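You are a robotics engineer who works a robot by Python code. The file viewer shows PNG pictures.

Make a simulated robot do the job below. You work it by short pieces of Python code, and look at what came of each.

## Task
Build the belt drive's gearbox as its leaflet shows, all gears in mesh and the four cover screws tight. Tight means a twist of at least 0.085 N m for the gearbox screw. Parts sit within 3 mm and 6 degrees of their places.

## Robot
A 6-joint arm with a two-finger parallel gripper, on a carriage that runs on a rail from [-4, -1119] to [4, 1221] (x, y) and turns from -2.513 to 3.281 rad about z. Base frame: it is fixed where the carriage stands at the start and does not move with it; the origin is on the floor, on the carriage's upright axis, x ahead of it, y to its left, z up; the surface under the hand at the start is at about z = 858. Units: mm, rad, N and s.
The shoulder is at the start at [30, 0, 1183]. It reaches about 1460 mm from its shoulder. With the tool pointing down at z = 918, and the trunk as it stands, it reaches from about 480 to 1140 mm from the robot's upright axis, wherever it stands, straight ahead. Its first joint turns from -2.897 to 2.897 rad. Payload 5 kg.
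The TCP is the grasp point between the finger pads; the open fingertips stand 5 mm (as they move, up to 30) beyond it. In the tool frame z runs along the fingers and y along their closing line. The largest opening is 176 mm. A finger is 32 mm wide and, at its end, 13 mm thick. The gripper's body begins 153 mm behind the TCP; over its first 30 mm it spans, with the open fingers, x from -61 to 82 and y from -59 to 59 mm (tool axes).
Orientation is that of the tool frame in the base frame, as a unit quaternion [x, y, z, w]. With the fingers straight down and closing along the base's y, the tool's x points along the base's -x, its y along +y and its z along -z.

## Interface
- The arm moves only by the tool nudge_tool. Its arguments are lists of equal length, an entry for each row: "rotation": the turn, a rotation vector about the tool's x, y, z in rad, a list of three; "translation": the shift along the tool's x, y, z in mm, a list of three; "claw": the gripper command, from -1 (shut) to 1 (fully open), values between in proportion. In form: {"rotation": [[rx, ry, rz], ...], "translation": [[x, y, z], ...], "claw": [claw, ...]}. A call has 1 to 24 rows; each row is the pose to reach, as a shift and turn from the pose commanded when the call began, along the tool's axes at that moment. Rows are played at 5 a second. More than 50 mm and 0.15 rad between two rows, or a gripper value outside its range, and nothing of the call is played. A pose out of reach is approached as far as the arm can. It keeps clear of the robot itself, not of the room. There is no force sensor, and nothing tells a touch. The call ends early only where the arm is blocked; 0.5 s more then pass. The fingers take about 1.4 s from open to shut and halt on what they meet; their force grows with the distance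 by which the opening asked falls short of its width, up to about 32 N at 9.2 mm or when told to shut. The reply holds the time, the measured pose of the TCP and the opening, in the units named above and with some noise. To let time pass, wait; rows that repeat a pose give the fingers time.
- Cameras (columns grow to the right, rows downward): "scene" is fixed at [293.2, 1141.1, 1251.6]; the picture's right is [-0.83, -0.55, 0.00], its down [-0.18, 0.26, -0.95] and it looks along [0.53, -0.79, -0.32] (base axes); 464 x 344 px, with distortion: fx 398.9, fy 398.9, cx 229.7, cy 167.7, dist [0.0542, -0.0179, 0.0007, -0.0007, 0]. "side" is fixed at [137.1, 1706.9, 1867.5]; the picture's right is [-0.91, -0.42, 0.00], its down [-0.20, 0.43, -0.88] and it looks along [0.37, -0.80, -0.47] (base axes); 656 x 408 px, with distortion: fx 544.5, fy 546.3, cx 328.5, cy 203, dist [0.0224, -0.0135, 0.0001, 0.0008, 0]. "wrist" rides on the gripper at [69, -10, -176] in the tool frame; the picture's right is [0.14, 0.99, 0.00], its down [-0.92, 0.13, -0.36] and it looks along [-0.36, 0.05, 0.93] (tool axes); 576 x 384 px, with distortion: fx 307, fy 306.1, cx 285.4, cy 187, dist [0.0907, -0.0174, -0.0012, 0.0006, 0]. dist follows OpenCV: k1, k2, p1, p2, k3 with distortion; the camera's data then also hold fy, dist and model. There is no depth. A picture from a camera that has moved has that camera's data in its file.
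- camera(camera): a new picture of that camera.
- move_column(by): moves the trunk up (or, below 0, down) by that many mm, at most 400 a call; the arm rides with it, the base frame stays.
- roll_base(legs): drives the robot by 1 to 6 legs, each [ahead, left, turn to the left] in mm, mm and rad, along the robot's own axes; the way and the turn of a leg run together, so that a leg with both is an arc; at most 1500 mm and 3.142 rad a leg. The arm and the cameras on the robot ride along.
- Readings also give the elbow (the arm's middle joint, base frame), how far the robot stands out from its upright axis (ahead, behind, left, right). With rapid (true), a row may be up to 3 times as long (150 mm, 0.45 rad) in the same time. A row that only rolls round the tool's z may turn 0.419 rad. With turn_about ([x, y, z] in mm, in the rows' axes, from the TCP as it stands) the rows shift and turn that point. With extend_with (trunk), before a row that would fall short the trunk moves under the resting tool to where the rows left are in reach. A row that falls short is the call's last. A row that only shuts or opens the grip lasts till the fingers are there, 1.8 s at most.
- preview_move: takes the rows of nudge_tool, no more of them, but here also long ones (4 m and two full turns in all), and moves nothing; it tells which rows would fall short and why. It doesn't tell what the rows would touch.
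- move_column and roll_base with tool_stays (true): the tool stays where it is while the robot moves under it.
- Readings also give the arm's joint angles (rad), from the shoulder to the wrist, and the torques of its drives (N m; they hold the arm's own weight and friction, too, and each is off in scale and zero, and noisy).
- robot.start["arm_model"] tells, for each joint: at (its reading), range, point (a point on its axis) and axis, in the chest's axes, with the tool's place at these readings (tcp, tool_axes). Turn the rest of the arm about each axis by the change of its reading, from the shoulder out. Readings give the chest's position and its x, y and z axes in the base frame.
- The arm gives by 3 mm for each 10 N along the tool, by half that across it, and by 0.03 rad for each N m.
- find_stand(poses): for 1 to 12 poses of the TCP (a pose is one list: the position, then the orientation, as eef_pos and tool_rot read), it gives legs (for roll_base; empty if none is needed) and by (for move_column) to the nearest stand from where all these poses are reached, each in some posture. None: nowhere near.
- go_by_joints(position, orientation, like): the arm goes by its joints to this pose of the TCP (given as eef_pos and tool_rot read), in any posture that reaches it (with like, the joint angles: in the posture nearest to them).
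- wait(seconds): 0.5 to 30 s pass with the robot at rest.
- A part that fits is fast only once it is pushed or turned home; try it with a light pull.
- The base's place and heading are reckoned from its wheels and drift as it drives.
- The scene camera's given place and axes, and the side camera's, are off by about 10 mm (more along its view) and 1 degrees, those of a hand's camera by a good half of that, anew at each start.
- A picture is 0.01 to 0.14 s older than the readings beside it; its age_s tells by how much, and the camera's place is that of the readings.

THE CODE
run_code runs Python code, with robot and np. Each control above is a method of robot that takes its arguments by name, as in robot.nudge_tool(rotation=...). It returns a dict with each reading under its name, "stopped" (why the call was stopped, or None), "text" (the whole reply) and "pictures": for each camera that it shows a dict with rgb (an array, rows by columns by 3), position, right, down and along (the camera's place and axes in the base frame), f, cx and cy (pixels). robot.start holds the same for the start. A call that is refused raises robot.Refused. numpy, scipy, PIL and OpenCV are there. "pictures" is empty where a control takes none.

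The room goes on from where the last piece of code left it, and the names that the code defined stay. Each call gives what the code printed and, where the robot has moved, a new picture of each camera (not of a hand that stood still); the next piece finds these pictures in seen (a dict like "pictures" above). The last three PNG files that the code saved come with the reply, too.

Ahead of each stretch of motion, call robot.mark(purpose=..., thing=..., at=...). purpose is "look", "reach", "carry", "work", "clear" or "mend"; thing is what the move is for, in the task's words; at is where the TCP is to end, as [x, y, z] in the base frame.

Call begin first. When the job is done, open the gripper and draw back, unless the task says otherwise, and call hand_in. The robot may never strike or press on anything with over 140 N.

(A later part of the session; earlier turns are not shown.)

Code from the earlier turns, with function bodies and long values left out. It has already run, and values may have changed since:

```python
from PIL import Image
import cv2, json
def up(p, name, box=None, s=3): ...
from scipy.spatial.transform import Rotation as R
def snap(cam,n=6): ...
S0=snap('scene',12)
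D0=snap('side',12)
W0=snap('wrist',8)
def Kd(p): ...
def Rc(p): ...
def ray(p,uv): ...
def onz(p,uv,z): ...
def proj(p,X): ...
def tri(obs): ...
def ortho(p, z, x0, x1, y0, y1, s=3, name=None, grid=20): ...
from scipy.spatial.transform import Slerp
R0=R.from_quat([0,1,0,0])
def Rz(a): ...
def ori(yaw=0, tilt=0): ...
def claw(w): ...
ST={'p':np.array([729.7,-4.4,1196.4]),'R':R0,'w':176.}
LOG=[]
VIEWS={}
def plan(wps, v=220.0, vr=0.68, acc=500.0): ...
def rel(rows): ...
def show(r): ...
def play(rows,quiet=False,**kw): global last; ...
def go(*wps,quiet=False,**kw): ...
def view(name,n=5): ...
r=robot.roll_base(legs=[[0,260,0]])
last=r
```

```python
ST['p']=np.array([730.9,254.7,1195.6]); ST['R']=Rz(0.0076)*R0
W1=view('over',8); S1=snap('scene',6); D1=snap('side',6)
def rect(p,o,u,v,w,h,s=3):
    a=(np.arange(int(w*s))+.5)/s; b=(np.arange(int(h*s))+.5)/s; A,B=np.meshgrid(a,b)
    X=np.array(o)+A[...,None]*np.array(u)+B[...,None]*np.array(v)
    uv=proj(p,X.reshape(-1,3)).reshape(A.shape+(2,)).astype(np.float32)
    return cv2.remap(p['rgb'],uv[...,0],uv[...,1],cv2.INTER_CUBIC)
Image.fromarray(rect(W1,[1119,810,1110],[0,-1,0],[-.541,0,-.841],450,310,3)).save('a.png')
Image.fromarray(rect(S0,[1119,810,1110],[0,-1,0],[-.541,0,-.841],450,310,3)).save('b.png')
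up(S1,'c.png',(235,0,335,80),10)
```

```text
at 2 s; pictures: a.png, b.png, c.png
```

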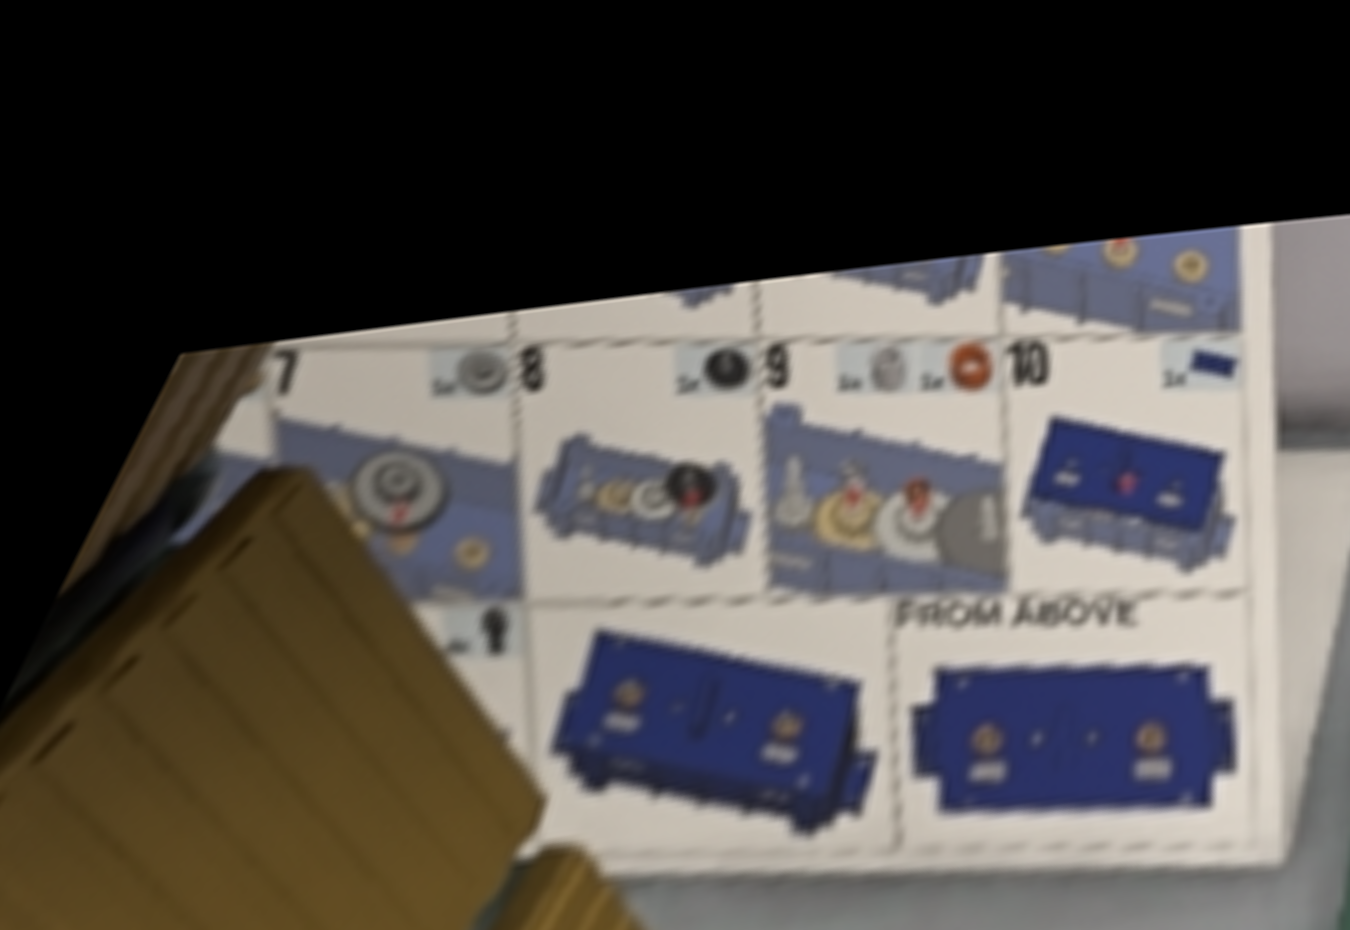

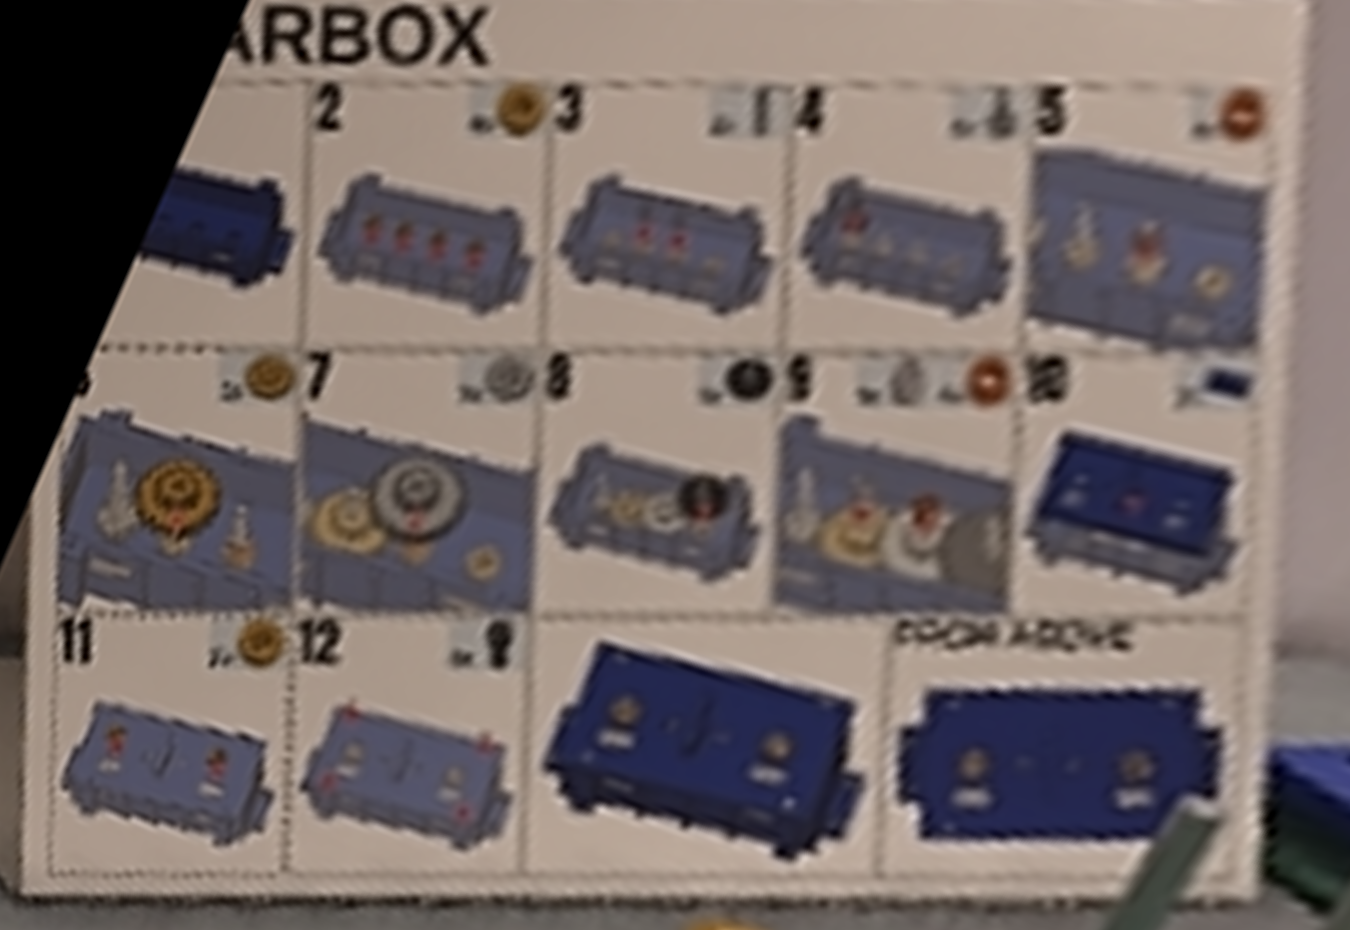

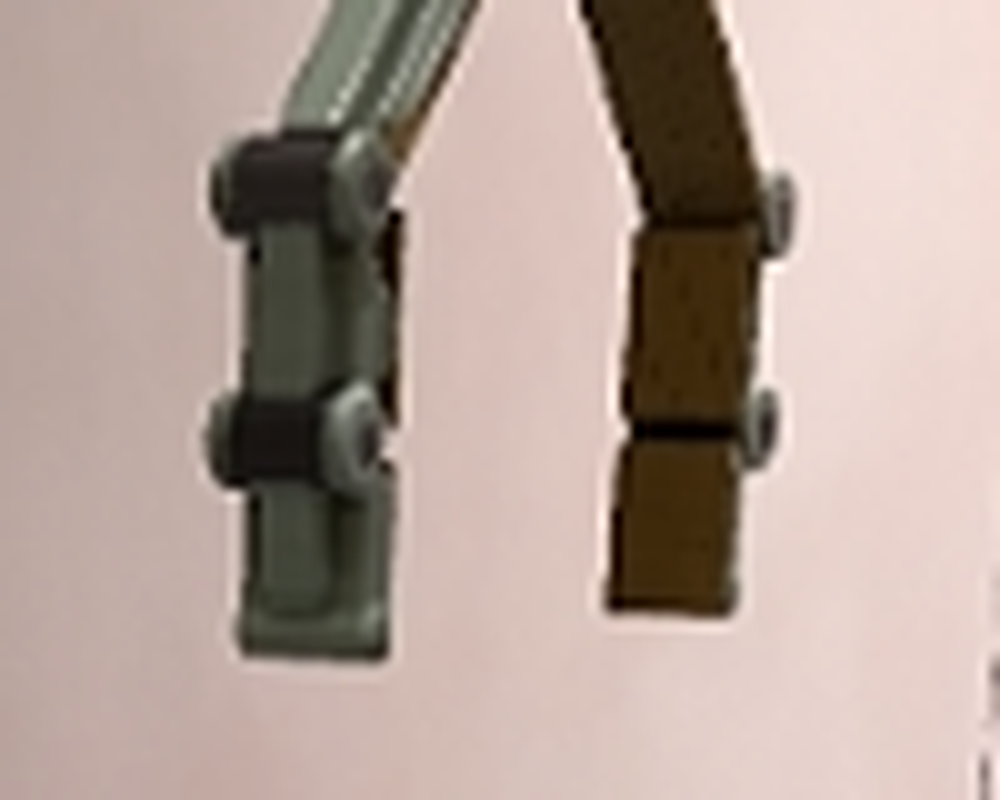

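```python
robot.mark(purpose='reach',thing='first bushing',at=[628,372,898])
go(dict(p=[628,372,1000],R=ori(0),w=48))
W2=view('A_hover'); S2=snap('scene',6); D2=snap('side',6)
up(W2,'a.png',None,2.5)
up(S2,'b.png',(240,60,380,240),6)
```

```text
t 4.2 pos [626.9, 372.4, 1000.4] err [-1.1  0.4  0.4] mrad [-0. -2.  0.] w 47.7 tq [1.64, -50.01, 2.58, -10.7, 0.25, 0.08, 0.04]
at 4 s; pictures: scene, wrist, side, a.png, b.png
```

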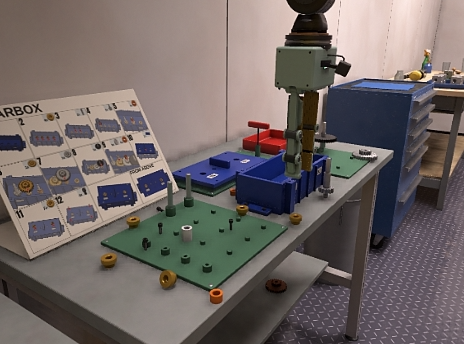

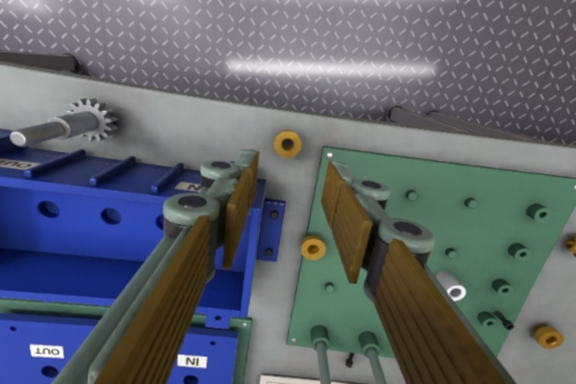

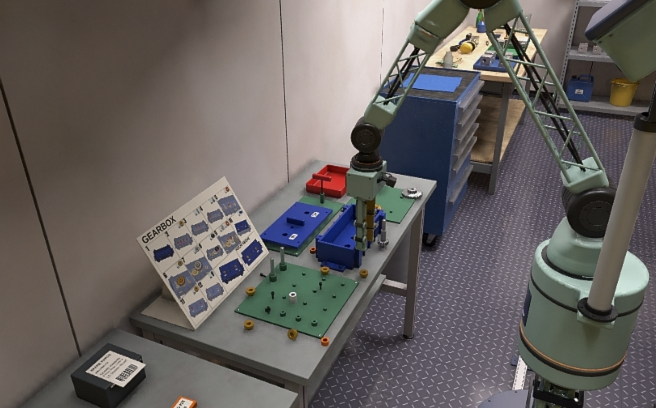

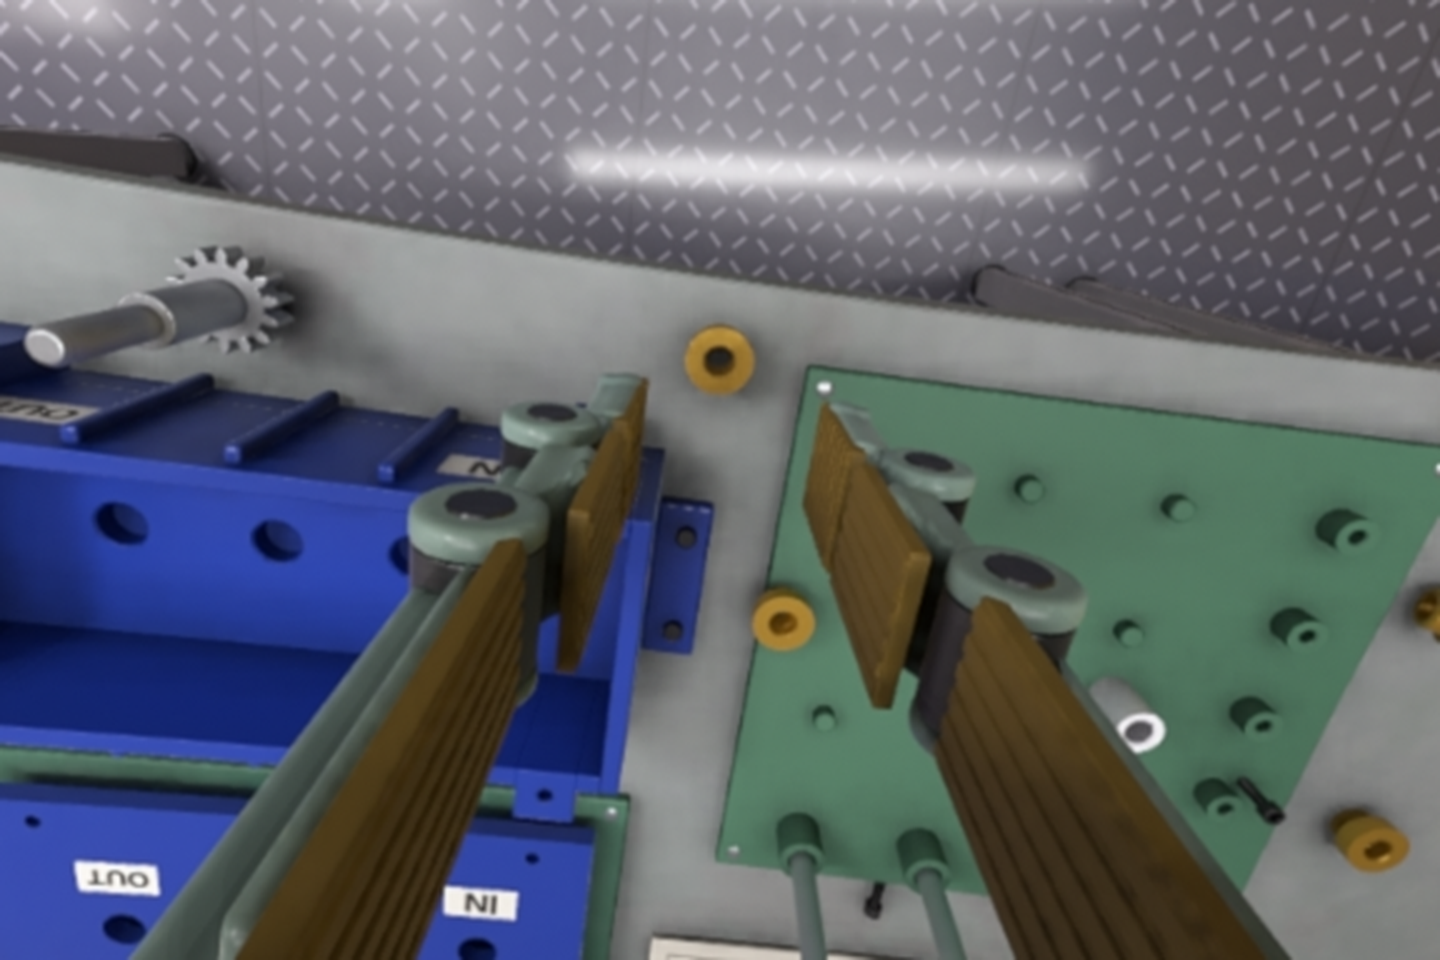

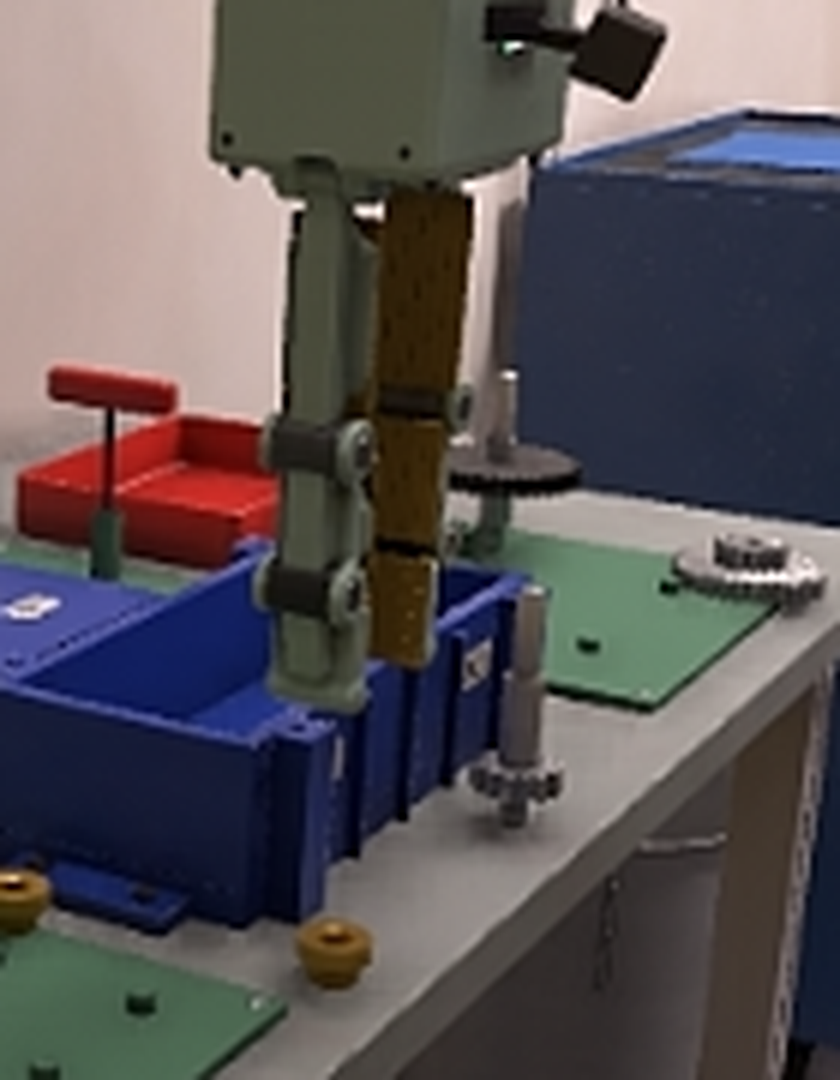

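```python
up(W1,'a.png',None,2.5)
ortho(W1,864,580,1060,0,760,1.9,'b.png',50)
ortho(W2,864,580,1060,0,760,1.9,'c.png',50)
for n,v in VIEWS.items(): print(n,v['position'],v['right'],v['along'])
```

```text
start [ 660.3  -13.8 1373.1] [-0.14  0.99  0.  ] [ 0.36  0.05 -0.93]
over [ 661.2  244.7 1373.5] [-0.15  0.99 -0.  ] [ 0.36  0.05 -0.93]
A_hover [ 556.6  362.8 1175.9] [-0.14  0.99 -0.  ] [ 0.36  0.05 -0.93]
at 4 s; pictures: a.png, b.png, c.png
```

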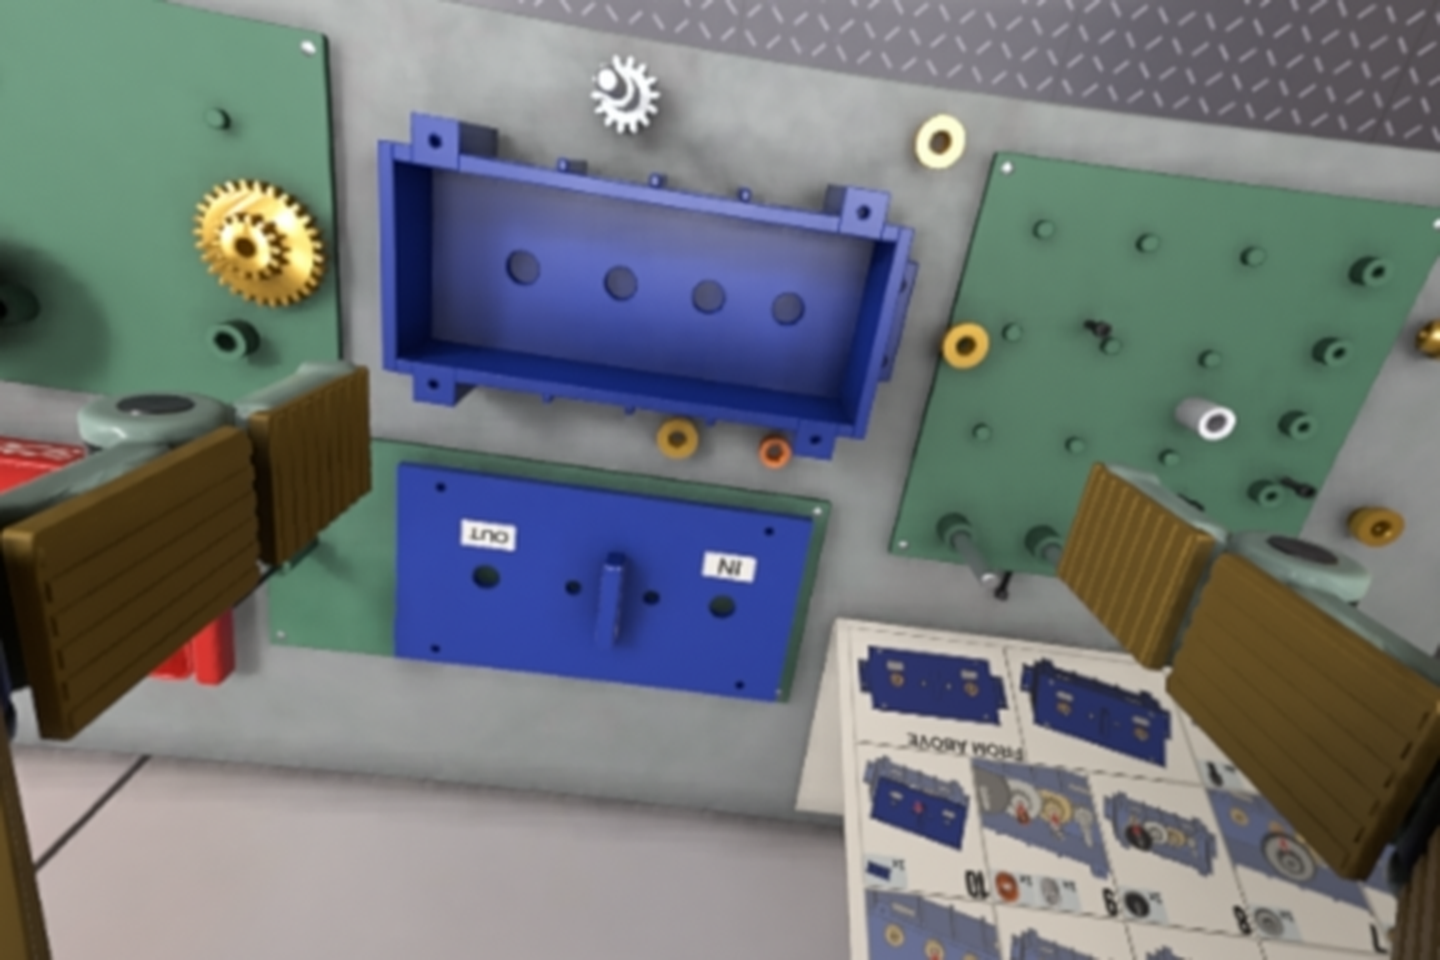

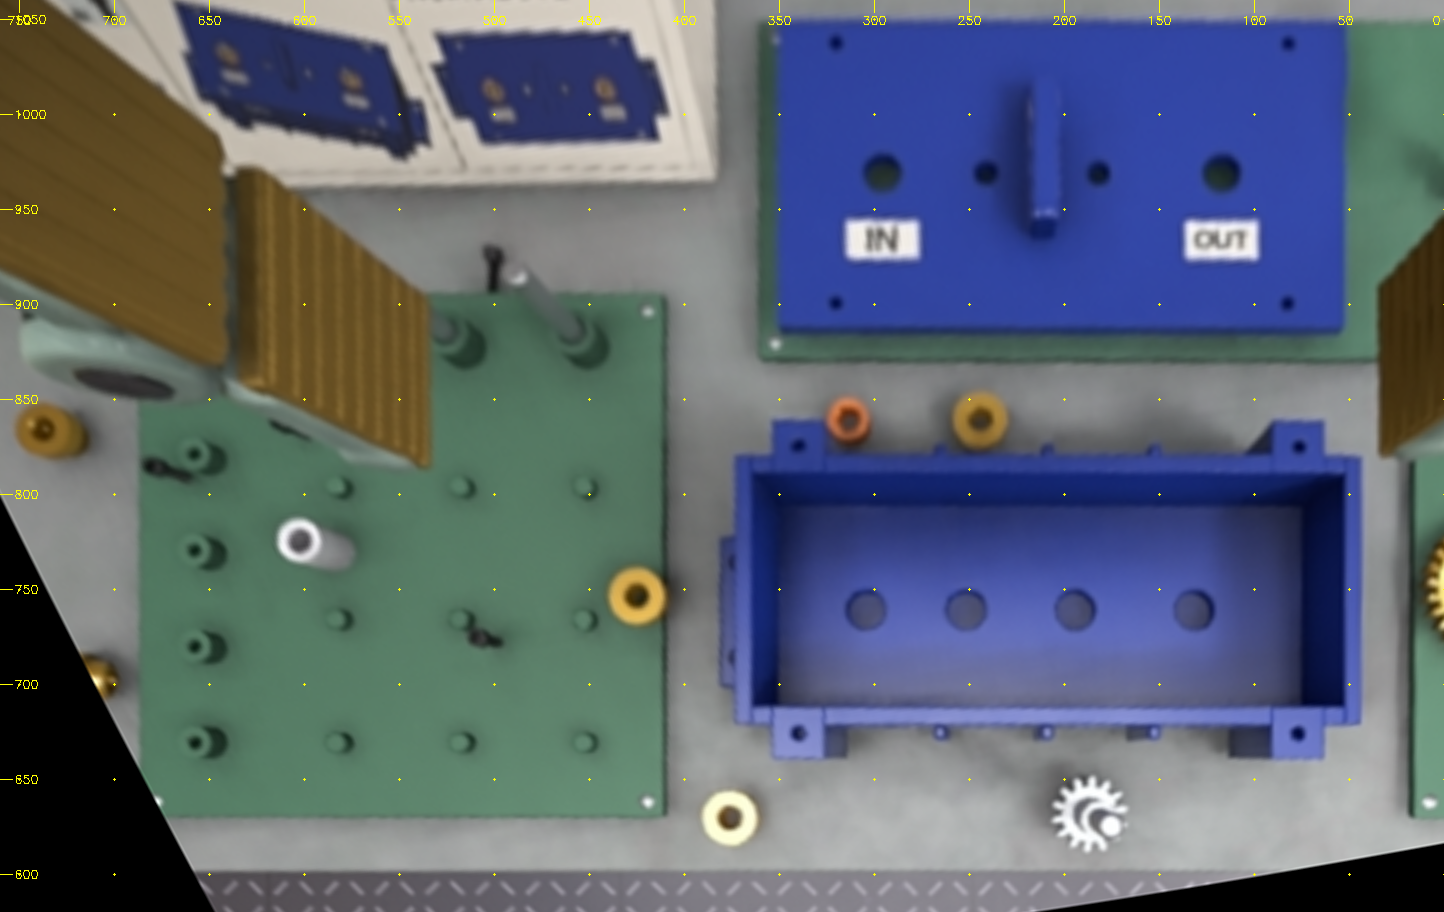

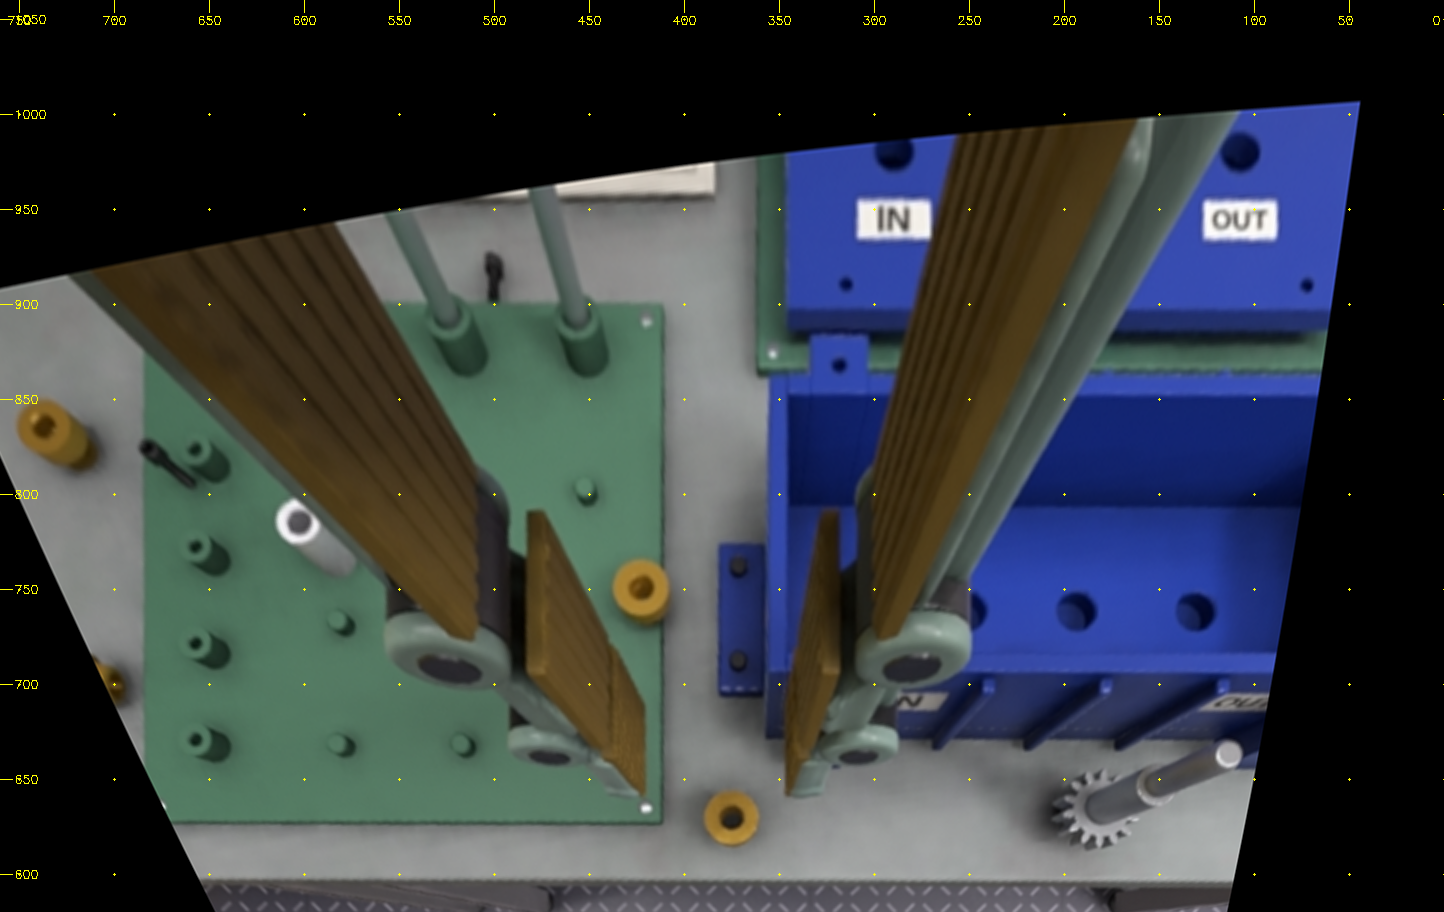

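```python
from scipy.optimize import least_squares
from scipy.ndimage import map_coordinates, gaussian_filter1d, spline_filter
def samp(p,uv):
    if 'spl' not in p:
        im=p.get('f32',p['rgb']).astype(np.float64); p['spl']=[spline_filter(im[...,k],3,mode='nearest') for k in range(3)]
    return np.stack([map_coordinates(p['spl'][k],[uv[...,1],uv[...,0]],order=3,mode='nearest',prefilter=False) for k in range(3)],-1)
def fitc(p,C,r,win=None,ang=None,fixr=False,vec=None,ax=None,it=3,n=72,mg=3.):
    # circle of radius r about C (axis z or ax = (e1,e2)); vec: colour direction inside minus outside
    C=np.array(C,float); e1,e2=(np.array([1.,0,0]),np.array([0,1.,0])) if ax is None else ax
    mmpx=np.linalg.norm(C-p['position'])/p['f']
    win=win or max(1.5,2.2*mmpx)
    th=np.linspace(0,2*np.pi,n,endpoint=False) if ang is None else np.radians(np.concatenate([np.arange(a,b,360/n) for a,b in ang]))
    U=np.cos(th)[:,None]*e1+np.sin(th)[:,None]*e2
    for k in range(it):
        t=np.linspace(max(-win,-r*.9),win,41); X=C+U[:,None,:]*(r+t)[None,:,None]
        I=samp(p,proj(p,X.reshape(-1,3)).reshape(len(th),len(t),2)); G=np.gradient(I,t,axis=1)*mmpx
        g=np.linalg.norm(G,axis=2) if vec is None else np.maximum(0,-G@(np.array(vec)/np.linalg.norm(vec)))
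        j=np.argmax(g*np.exp(-(t/win)**2*.3),1); 
        for _ in range(6):
            jj=np.clip(j,1,len(t)-2); a=np.arange(len(th)); j=np.where(g[a,jj+1]>g[a,jj],jj+1,np.where(g[a,jj-1]>g[a,jj],jj-1,jj))
        ok=(j>0)&(j<len(t)-1); j=np.clip(j,1,len(t)-2); a=np.arange(len(th)); y0,y1,y2=g[a,j-1],g[a,j],g[a,j+1]
        tt=t[j]+np.clip(.5*(y0-y2)/(y0-2*y1+y2-1e-9),-1,1)*(t[1]-t[0]); ok&=y1>mg
        if ok.sum()<6: return None
        pts=np.stack([np.cos(th),np.sin(th)],1)[ok]*(r+tt[ok])[:,None]
        f=lambda x:np.linalg.norm(pts-x[:2],axis=1)-(r if fixr else x[2])
        s=least_squares(f,[0,0,r],loss='cauchy',f_scale=.2*mmpx); E=C+pts[:,:1]*e1+pts[:,1:]*e2
        C=C+s.x[0]*e1+s.x[1]*e2; res=f(s.x)
        if not fixr: r=s.x[2]
        if r<.3: return None
    return dict(C=C,r=r,uv=proj(p,C)[0],mad=np.median(abs(res)),n=int(ok.sum()),E=proj(p,E))
def crop(p,box,s,marks=(),lines=(),gam=1.):
    x0,y0,x1,y1=[int(round(b)) for b in box]; im=Image.fromarray((255*(p['rgb']/255.)**gam).astype(np.uint8)).crop((x0,y0,x1,y1)); im=np.array(im.resize((im.width*s,im.height*s),Image.BICUBIC))
    for m,c in marks:
        for u,v in np.atleast_2d(m): cv2.circle(im,(int(round((u-x0+.5)*s-.5)),int(round((v-y0+.5)*s-.5))),1,c,-1)
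    for m,c in lines:
        cv2.polylines(im,[np.round(((np.array(m)-[x0,y0]+.5)*s-.5)*16).astype(np.int32)],False,c,1,cv2.LINE_AA,4)
    for x in range(-(-x0//10)*10,x1,10): c=int((x-x0+.5)*s); cv2.line(im,(c,0),(c,8),(255,255,0),1); cv2.putText(im,str(x),(c-12,20),0,.38,(255,255,0),1)
    for y in range(-(-y0//10)*10,y1,10): c=int((y-y0+.5)*s); cv2.line(im,(0,c),(8,c),(255,255,0),1); cv2.putText(im,str(y),(10,c+4),0,.38,(255,255,0),1)
    return im
def save(name,*ims):
    h=max(i.shape[0] for i in ims); Image.fromarray(np.hstack([np.pad(i,((0,h-i.shape[0]),(0,4),(0,0))) for i in ims])).save(name)
save('a.png',crop(W0,(95,135,160,235),10),crop(W0,(412,175,492,275),10))
save('b.png',crop(W2,(215,120,380,290),8))
```

```text
at 4 s; pictures: a.png, b.png
```

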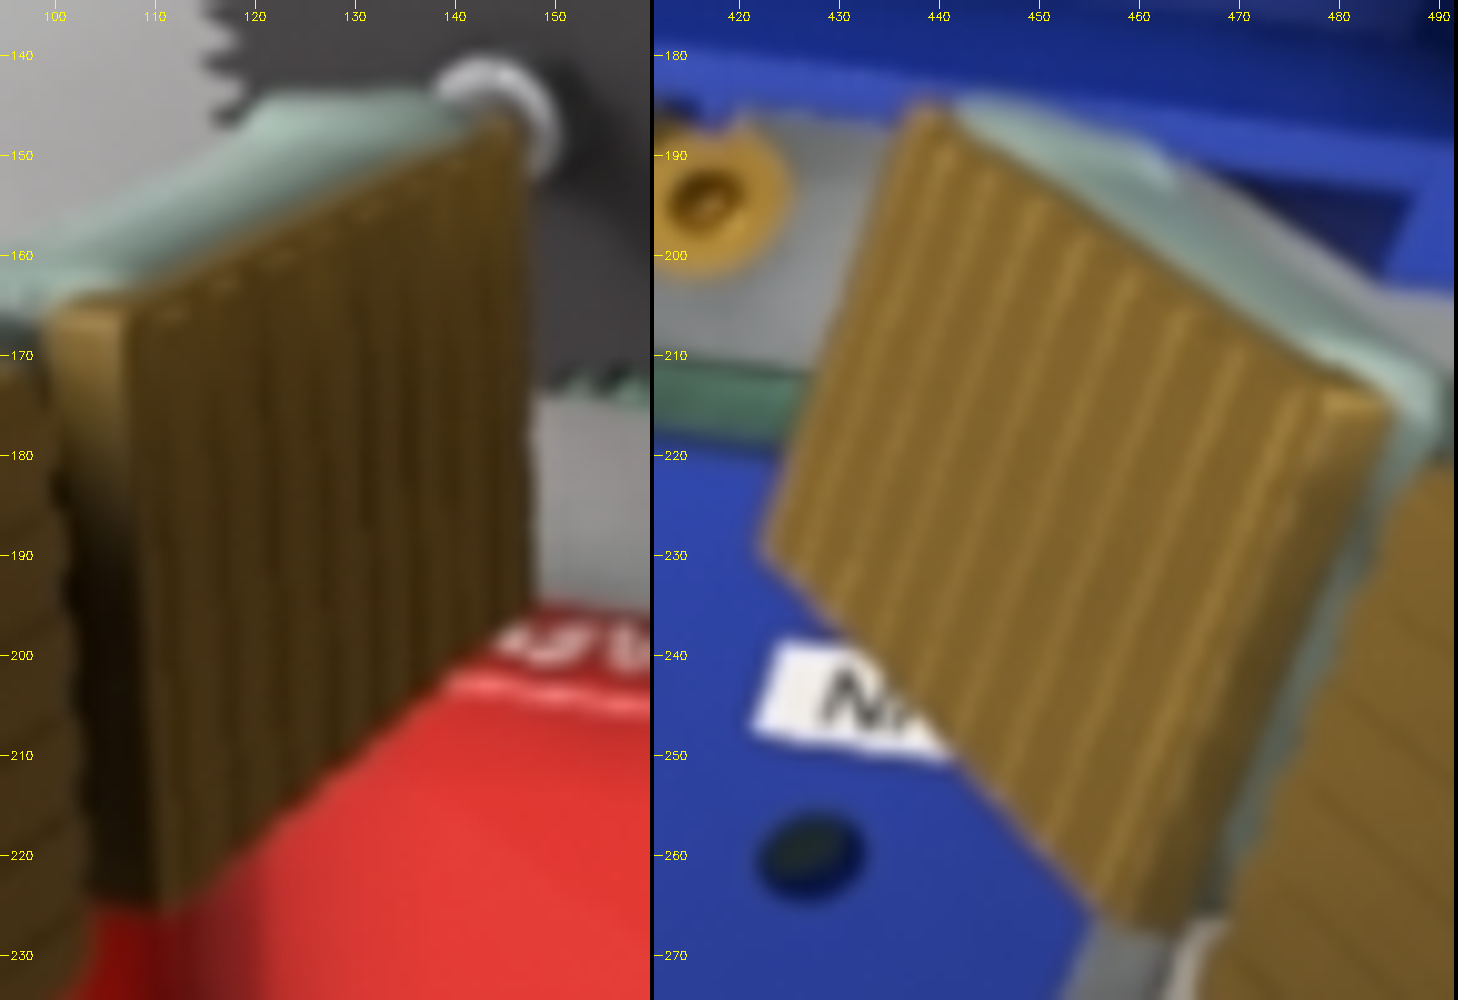

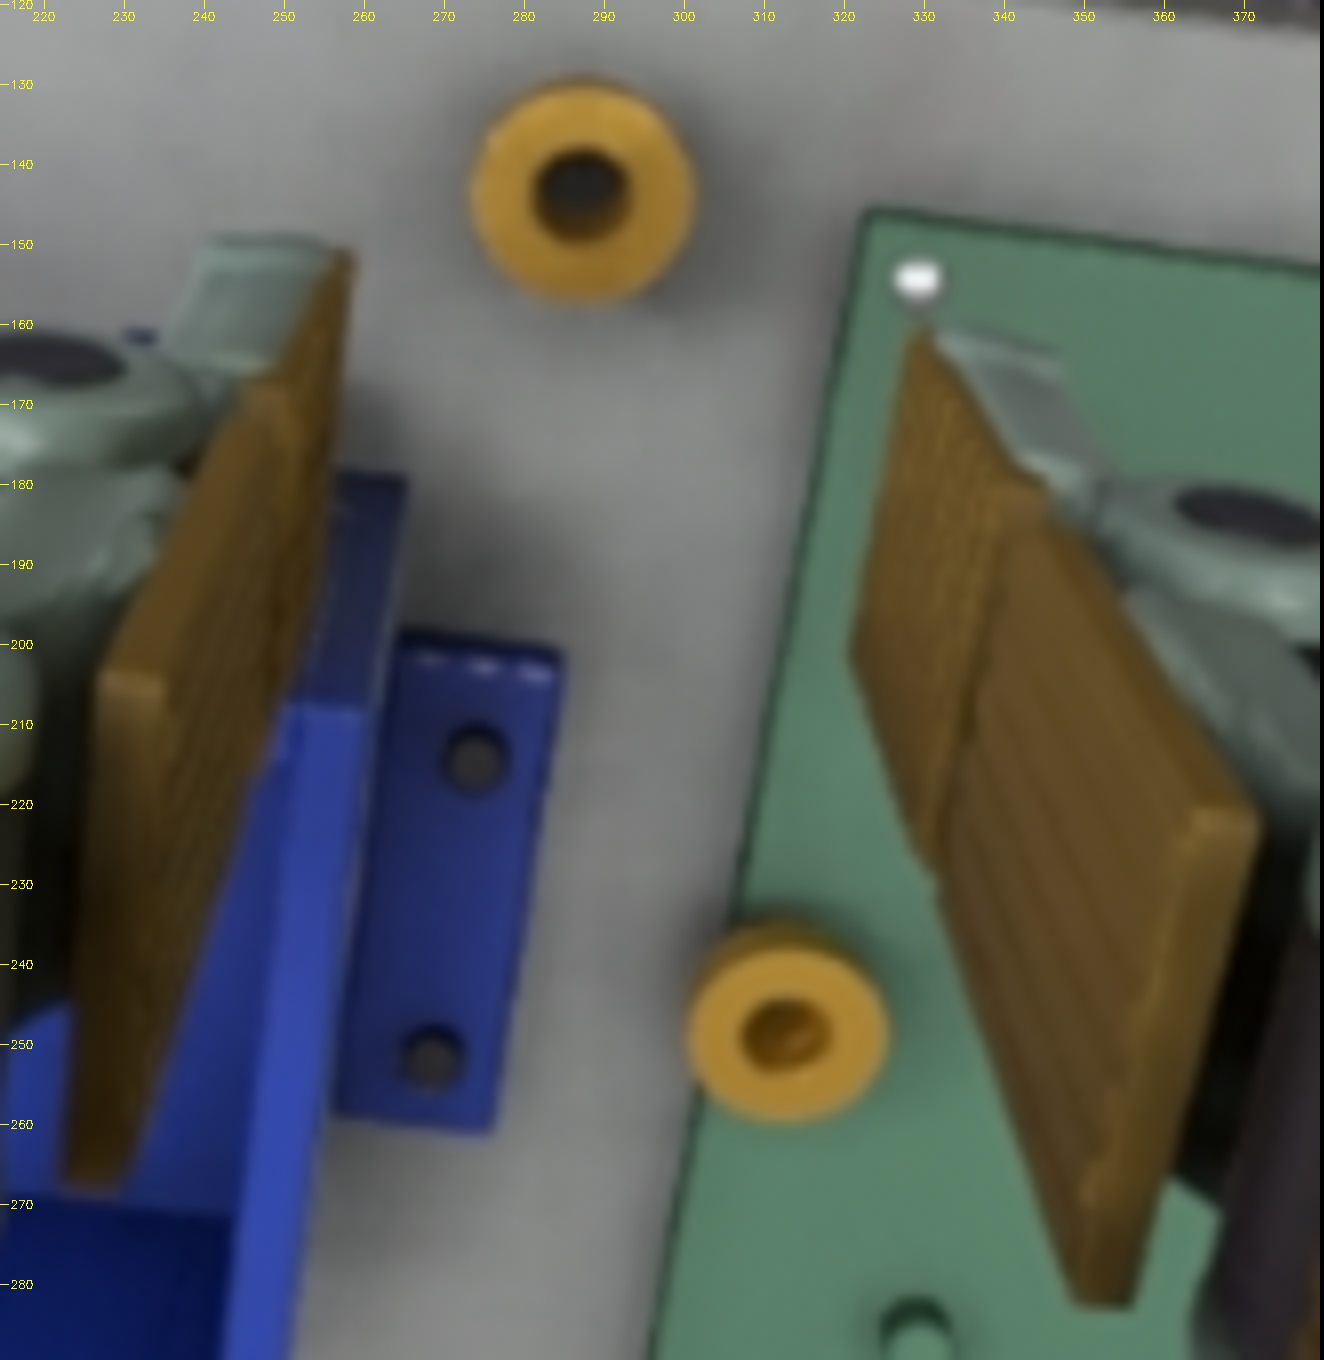

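```python
np.set_printoptions(precision=4)
for rr in (robot.start,last):
    if 'wrist' in rr['pictures']:
        p=rr['pictures']['wrist']; Rt=R.from_quat(rr['tool_rot']); print(Rt.inv().apply(p['position']-np.array(rr['eef_pos'])), (Rt.inv().as_matrix()@Rc(p)).T, p['position'])
for v in (W1,W2):
    rr=v['read']; Rt=R.from_quat(rr['tool_rot']); print(Rt.inv().apply(v['position']-np.array(rr['eef_pos'])), (Rt.inv().as_matrix()@Rc(v)).T, v['position'])
np.set_printoptions(precision=2)
picks={'start':dict(m2a=(748,128),m2b=(700,465),m3b=(645,488),m3c=(623,673),m1a=(1431,217),bNR=(913,218),bNL=(1338,271),bFR=(861,444),bFL=(1238,493),cNR=(809,537),cFR=(779,689),cFL=(1075,728),cOUT=(839,621),cIN=(1069,651),cA2=(921,632),cA1=(998,641),h4=(916,326),h3=(1010,338),h2=(1098,349),h1=(1179,358),bushA=(1374,192),bushB=(1371,393),bushC=(1042,487),shaft=(1133,157)),
'over':dict(m2a=(308,46),m3a=(817,511),m3c=(280,634),m1a=(1007,167),m1b=(903,544),bNR=(435,141),bNL=(863,212),bFR=(433,384),bFL=(814,439),cNR=(440,487),cNL=(769,531),cFR=(435,648),cFL=(740,685),cOUT=(486,576),cIN=(721,606),cA2=(573,587),cA1=(651,597),h4=(523,267),h3=(621,283),h2=(708,296),h1=(787,308),bushA=(940,141),bushB=(965,345),bushC=(678,438),bushE=(1380,526),white=(1217,423),shaft=(606,79),s1=(1377,271),s2=(1338,352),s3=(1302,426),s4=(1271,495)),
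'A_hover':dict(m1a=(824,387),m1b=(734,850),m3a=(611,811),bFL=(544,795),cNL=(531,858),cNR=(32,821),cOUT=(125,930),h4=(121,523),h3=(277,540),bushA=(720,359),bushB=(784,622),bushE=(1377,849),white=(1140,732),shaft=(45,346),s1=(1357,536),s2=(1308,634),s3=(1263,723),s4=(1224,805))}
picks={v:{k:np.array(u)/2.5-.5 for k,u in d.items()} for v,d in picks.items()}
names=sorted({k for d in picks.values() for k in d})
PT={}
for k in names:
    o=[(VIEWS[v],d[k]) for v,d in picks.items() if k in d]
    if len(o)>1: PT[k],e=tri(o); print(k,PT[k],e)
```

```text
[  69.1185   -9.1618 -176.4   ] [[ 0.1359  0.9907 -0.0006]
 [-0.9231  0.1264 -0.3631]
 [-0.3597  0.0499  0.9317]] [ 660.3  -13.8 1373.1]
[  69.937    -9.7423 -178.3606] [[ 0.1391  0.9903  0.0017]
 [-0.9222  0.1301 -0.3642]
 [-0.3609  0.0491  0.9313]] [ 661.2  244.7 1373.5]
[  69.9489   -9.6    -175.6402] [[ 0.1382  0.9904 -0.0001]
 [-0.9234  0.1288 -0.3615]
 [-0.3581  0.0501  0.9324]] [ 556.6  362.8 1175.9]
bFL [804.07 327.02 928.11] [0.39, 0.32, 0.36]
bFR [803.93  96.97 927.57] [0.19, 0.19]
bNL [672.2  327.09 928.65] [0.12, 0.12]
bNR [671.97  97.36 926.48] [0.15, 0.15]
bushA [628.61 375.05 865.35] [0.2, 0.25, 0.37]
bushB [743.72 420.72 874.31] [0.45, 0.37, 0.43]
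bushC [837.92 244.23 865.51] [0.32, 0.32]
bushE [830.31 730.64 868.92] [0.37, 0.37]
cA1 [958.66 240.74 879.53] [0.11, 0.11]
cA2 [959.28 183.31 879.08] [0.3, 0.3]
cFL [1025.72  317.79  879.77] [0.13, 0.13]
cFR [1023.91   86.96  881.06] [0.05, 0.05]
cIN [958.03 292.76 881.02] [0.14, 0.14]
cNL [892.29 316.93 879.93] [0.55, 0.55]
cNR [892.71  86.52 879.53] [0.73, 0.19, 0.83]
cOUT [957.94 120.95 880.54] [0.27, 0.1, 0.17]
h1 [737.81 303.09 865.52] [0.15, 0.15]
h2 [738.13 250.94 864.91] [0.18, 0.18]
h3 [738.14 193.52 863.76] [0.33, 0.62, 0.81]
h4 [738.   130.96 864.04] [0.49, 0.46, 0.75]
m1a [637.29 421.72 854.89] [0.85, 0.31, 0.69]
m1b [899.32 421.27 856.1 ] [0.23, 0.23]
m2a [636.54   3.55 855.7 ] [0.15, 0.15]
m3a [882.34 352.8  855.62] [0.41, 0.41]
m3c [1041.68  -34.08  859.9 ] [0.09, 0.09]
s1 [668.35 652.29 868.63] [0.08, 0.08]
s2 [718.76 654.46 866.38] [0.0, 0.0]
s3 [769.05 654.37 865.92] [0.11, 0.11]
s4 [819.48 654.71 866.02] [0.52, 0.52]
shaft [631.26 187.54 956.98] [0.28, 0.39, 0.35]
white [770.46 587.97 883.94] [0.34, 0.34]
at 4 s; pictures: none, as the robot has not moved
```

```python
tN=np.array([69.4,-9.6,-176.4]); M=np.array([[0.1382,0.9904,0.0],[-0.9230,0.1288,-0.3628],[-0.3593,0.0501,0.9319]]).T; U_,_,V_=np.linalg.svd(M); RN=U_@V_
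def toolpose(v):
    if 'raw' not in v: v['raw']=(np.array(v['position'],float),Rc(v))
    c,Rr=v['raw']; Rt=Rr@RN.T; return c-Rt@tN,Rt
HE=np.zeros(6)
def setcam(v,he=None,d=np.zeros(6),out=None):
    he=HE if he is None else he; t,Rt=toolpose(v); t=t+d[:3]; Rt=R.from_rotvec(d[3:]/1000).as_matrix()@Rt
    Rr=Rt@R.from_rotvec(he[3:]/1000).as_matrix()@RN; o=v if out is None else out
    o['position']=t+Rt@(tN+he[:3]); o['right'],o['down'],o['along']=Rr.T; o['tp']=t; o['tR']=Rt; return o
def toolcam(v,he=None):
    he=HE if he is None else he; o={k:v[k] for k in v if k in('f','fy','cx','cy','dist','rgb','f32','spl')}
    o['position']=tN+he[:3]; o['right'],o['down'],o['along']=(R.from_rotvec(he[3:]/1000).as_matrix()@RN).T; return o
RAD=dict(m=2.6,b=3.,cN=3.2,cF=3.2,cO=9.5,cI=9.5,cA=5.5,h=10.,bush=14.,white=10.5,shaft=6.,s=3.)
def rad(k): return RAD[max([a for a in RAD if k.startswith(a)],key=len)]
OBS={}; tiles=[]
for vn,d in picks.items():
    v=VIEWS[vn]; toolpose(v); OBS[vn]={}
    for k,uv in d.items():
        if k not in PT: continue
        C=onz(v,uv,PT[k][2]); r=rad(k)
        if k.startswith('bush'): r=6.2
        if k=='white': r=6.
        f=fitc(v,C,r)
        if f is None: print('fail',vn,k); continue
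        OBS[vn][k]=f['uv']; print(vn,k,(f['uv']-uv),round(f['r'],2),round(f['mad'],2),f['n'])
        u=np.round(uv); t=crop(v,(u[0]-14,u[1]-14,u[0]+14,u[1]+14),5,[(f['E'],(255,0,0)),(f['uv'],(0,255,0))]); cv2.putText(t,k,(40,135),0,.45,(255,255,255),1); tiles.append(t)
def sheet(tiles,name,n=10):
    tiles=tiles+[np.zeros_like(tiles[0])]*(-len(tiles)%n); Image.fromarray(np.vstack([np.hstack(tiles[i:i+n]) for i in range(0,len(tiles),n)])).save(name)
sheet(tiles,'a.png')
```

```text
start m2a [0.31 0.21] 2.62 0.27 72
start m3c [-0.07  0.12] 2.1 0.06 72
start m1a [ 0.15 -0.02] 2.21 0.09 72
start bNR [0.59 0.56] 3.22 0.05 72
start bNL [-0.15  0.31] 2.69 0.12 72
start bFR [0.5  0.49] 2.72 0.05 72
start bFL [0.19 0.35] 2.67 0.15 72
start cNR [ 0.52 -0.13] 2.9 0.07 72
start cFR [-0.06  0.36] 2.69 0.12 72
start cFL [0.2  0.13] 2.84 0.03 72
start cOUT [0.02 0.25] 9.57 0.09 72
start cIN [0.17 0.36] 9.56 0.09 72
start cA2 [0.42 0.29] 5.57 0.07 72
start cA1 [0.42 0.55] 5.68 0.07 72
start h4 [0.22 0.17] 10.93 0.09 72
start h3 [0.29 0.27] 10.68 0.13 72
start h2 [0.03 0.34] 10.41 0.14 72
start h1 [-0.23  0.76] 10.2 0.2 72
start bushA [0.17 0.98] 6.31 0.13 72
start bushB [-0.42  0.63] 5.93 0.23 72
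start bushC [0.28 0.43] 6.12 0.19 72
start shaft [0.27 0.58] 4.22 0.11 72
over m2a [0.29 0.5 ] 2.69 0.44 72
over m3a [ 0.23 -0.06] 2.22 0.05 72
over m3c [0.31 0.04] 2.34 0.08 72
over m1a [-0.02  0.11] 2.36 0.1 72
over m1b [-0.   -0.01] 2.14 0.24 72
over bNR [0.03 0.14] 3.08 0.05 72
over bNL [0.17 0.27] 3.47 0.07 72
over bFR [0.14 0.16] 2.49 0.06 72
over bFL [0.47 0.38] 2.63 0.2 72
over cNR [0.33 0.21] 2.83 0.06 72
over cNL [0.06 0.16] 2.75 0.03 72
over cFR [0.23 0.31] 2.84 0.09 72
over cFL [-0.12  0.03] 2.89 0.05 72
over cOUT [0.09 0.43] 9.52 0.08 72
over cIN [0.52 0.38] 9.54 0.08 72
over cA2 [0.08 0.33] 5.66 0.11 72
over cA1 [0.26 0.39] 5.71 0.1 72
over h4 [0.14 0.39] 10.97 0.1 72
over h3 [0.01 0.21] 11.1 0.1 72
over h2 [0.29 0.5 ] 11.21 0.09 72
over h1 [0.4  0.42] 11.01 0.13 72
over bushA [0.12 0.57] 6.34 0.07 72
over bushB [0.34 0.45] 6.19 0.05 72
over bushC [-0.39  0.59] 6.11 0.25 72
over bushE [0.15 1.08] 5.84 0.16 72
over white [-0.25  0.15] 5.93 0.11 72
over shaft [0.64 0.39] 4.23 0.07 72
over s1 [0.5  0.53] 3.12 0.07 72
over s2 [0.39 0.44] 3.08 0.16 72
over s3 [0.61 0.58] 3.04 0.07 72
over s4 [0.12 0.49] 2.93 0.1 72
A_hover m1a [0.17 0.01] 2.44 0.26 72
A_hover m1b [ 0.03 -0.2 ] 2.16 0.16 72
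A_hover m3a [ 0.48 -0.06] 1.7 0.03 72
A_hover bFL [0.4  0.14] 2.75 0.07 72
A_hover cNL [0.48 0.27] 2.98 0.06 72
A_hover cNR [0.24 0.29] 2.99 0.06 72
A_hover cOUT [-0.12 -0.08] 9.72 0.12 72
A_hover h4 [0.71 0.3 ] 10.03 0.09 72
A_hover h3 [0.59 0.44] 10.15 0.15 72
A_hover bushA [-0.31  1.  ] 6.28 0.09 72
A_hover bushB [-0.31  0.79] 6.31 0.14 72
A_hover bushE [0.24 0.45] 5.76 0.31 72
A_hover white [-0.38 -0.1 ] 5.91 0.09 72
A_hover shaft [-0.16  0.5 ] 4.85 0.11 72
A_hover s1 [-0.03  0.44] 3.14 0.12 72
A_hover s2 [-0.33  0.92] 3.06 0.05 72
A_hover s3 [0.1  1.29] 3.05 0.11 72
A_hover s4 [0.23 1.48] 3.13 0.21 72
at 4 s; pictures: a.png
```

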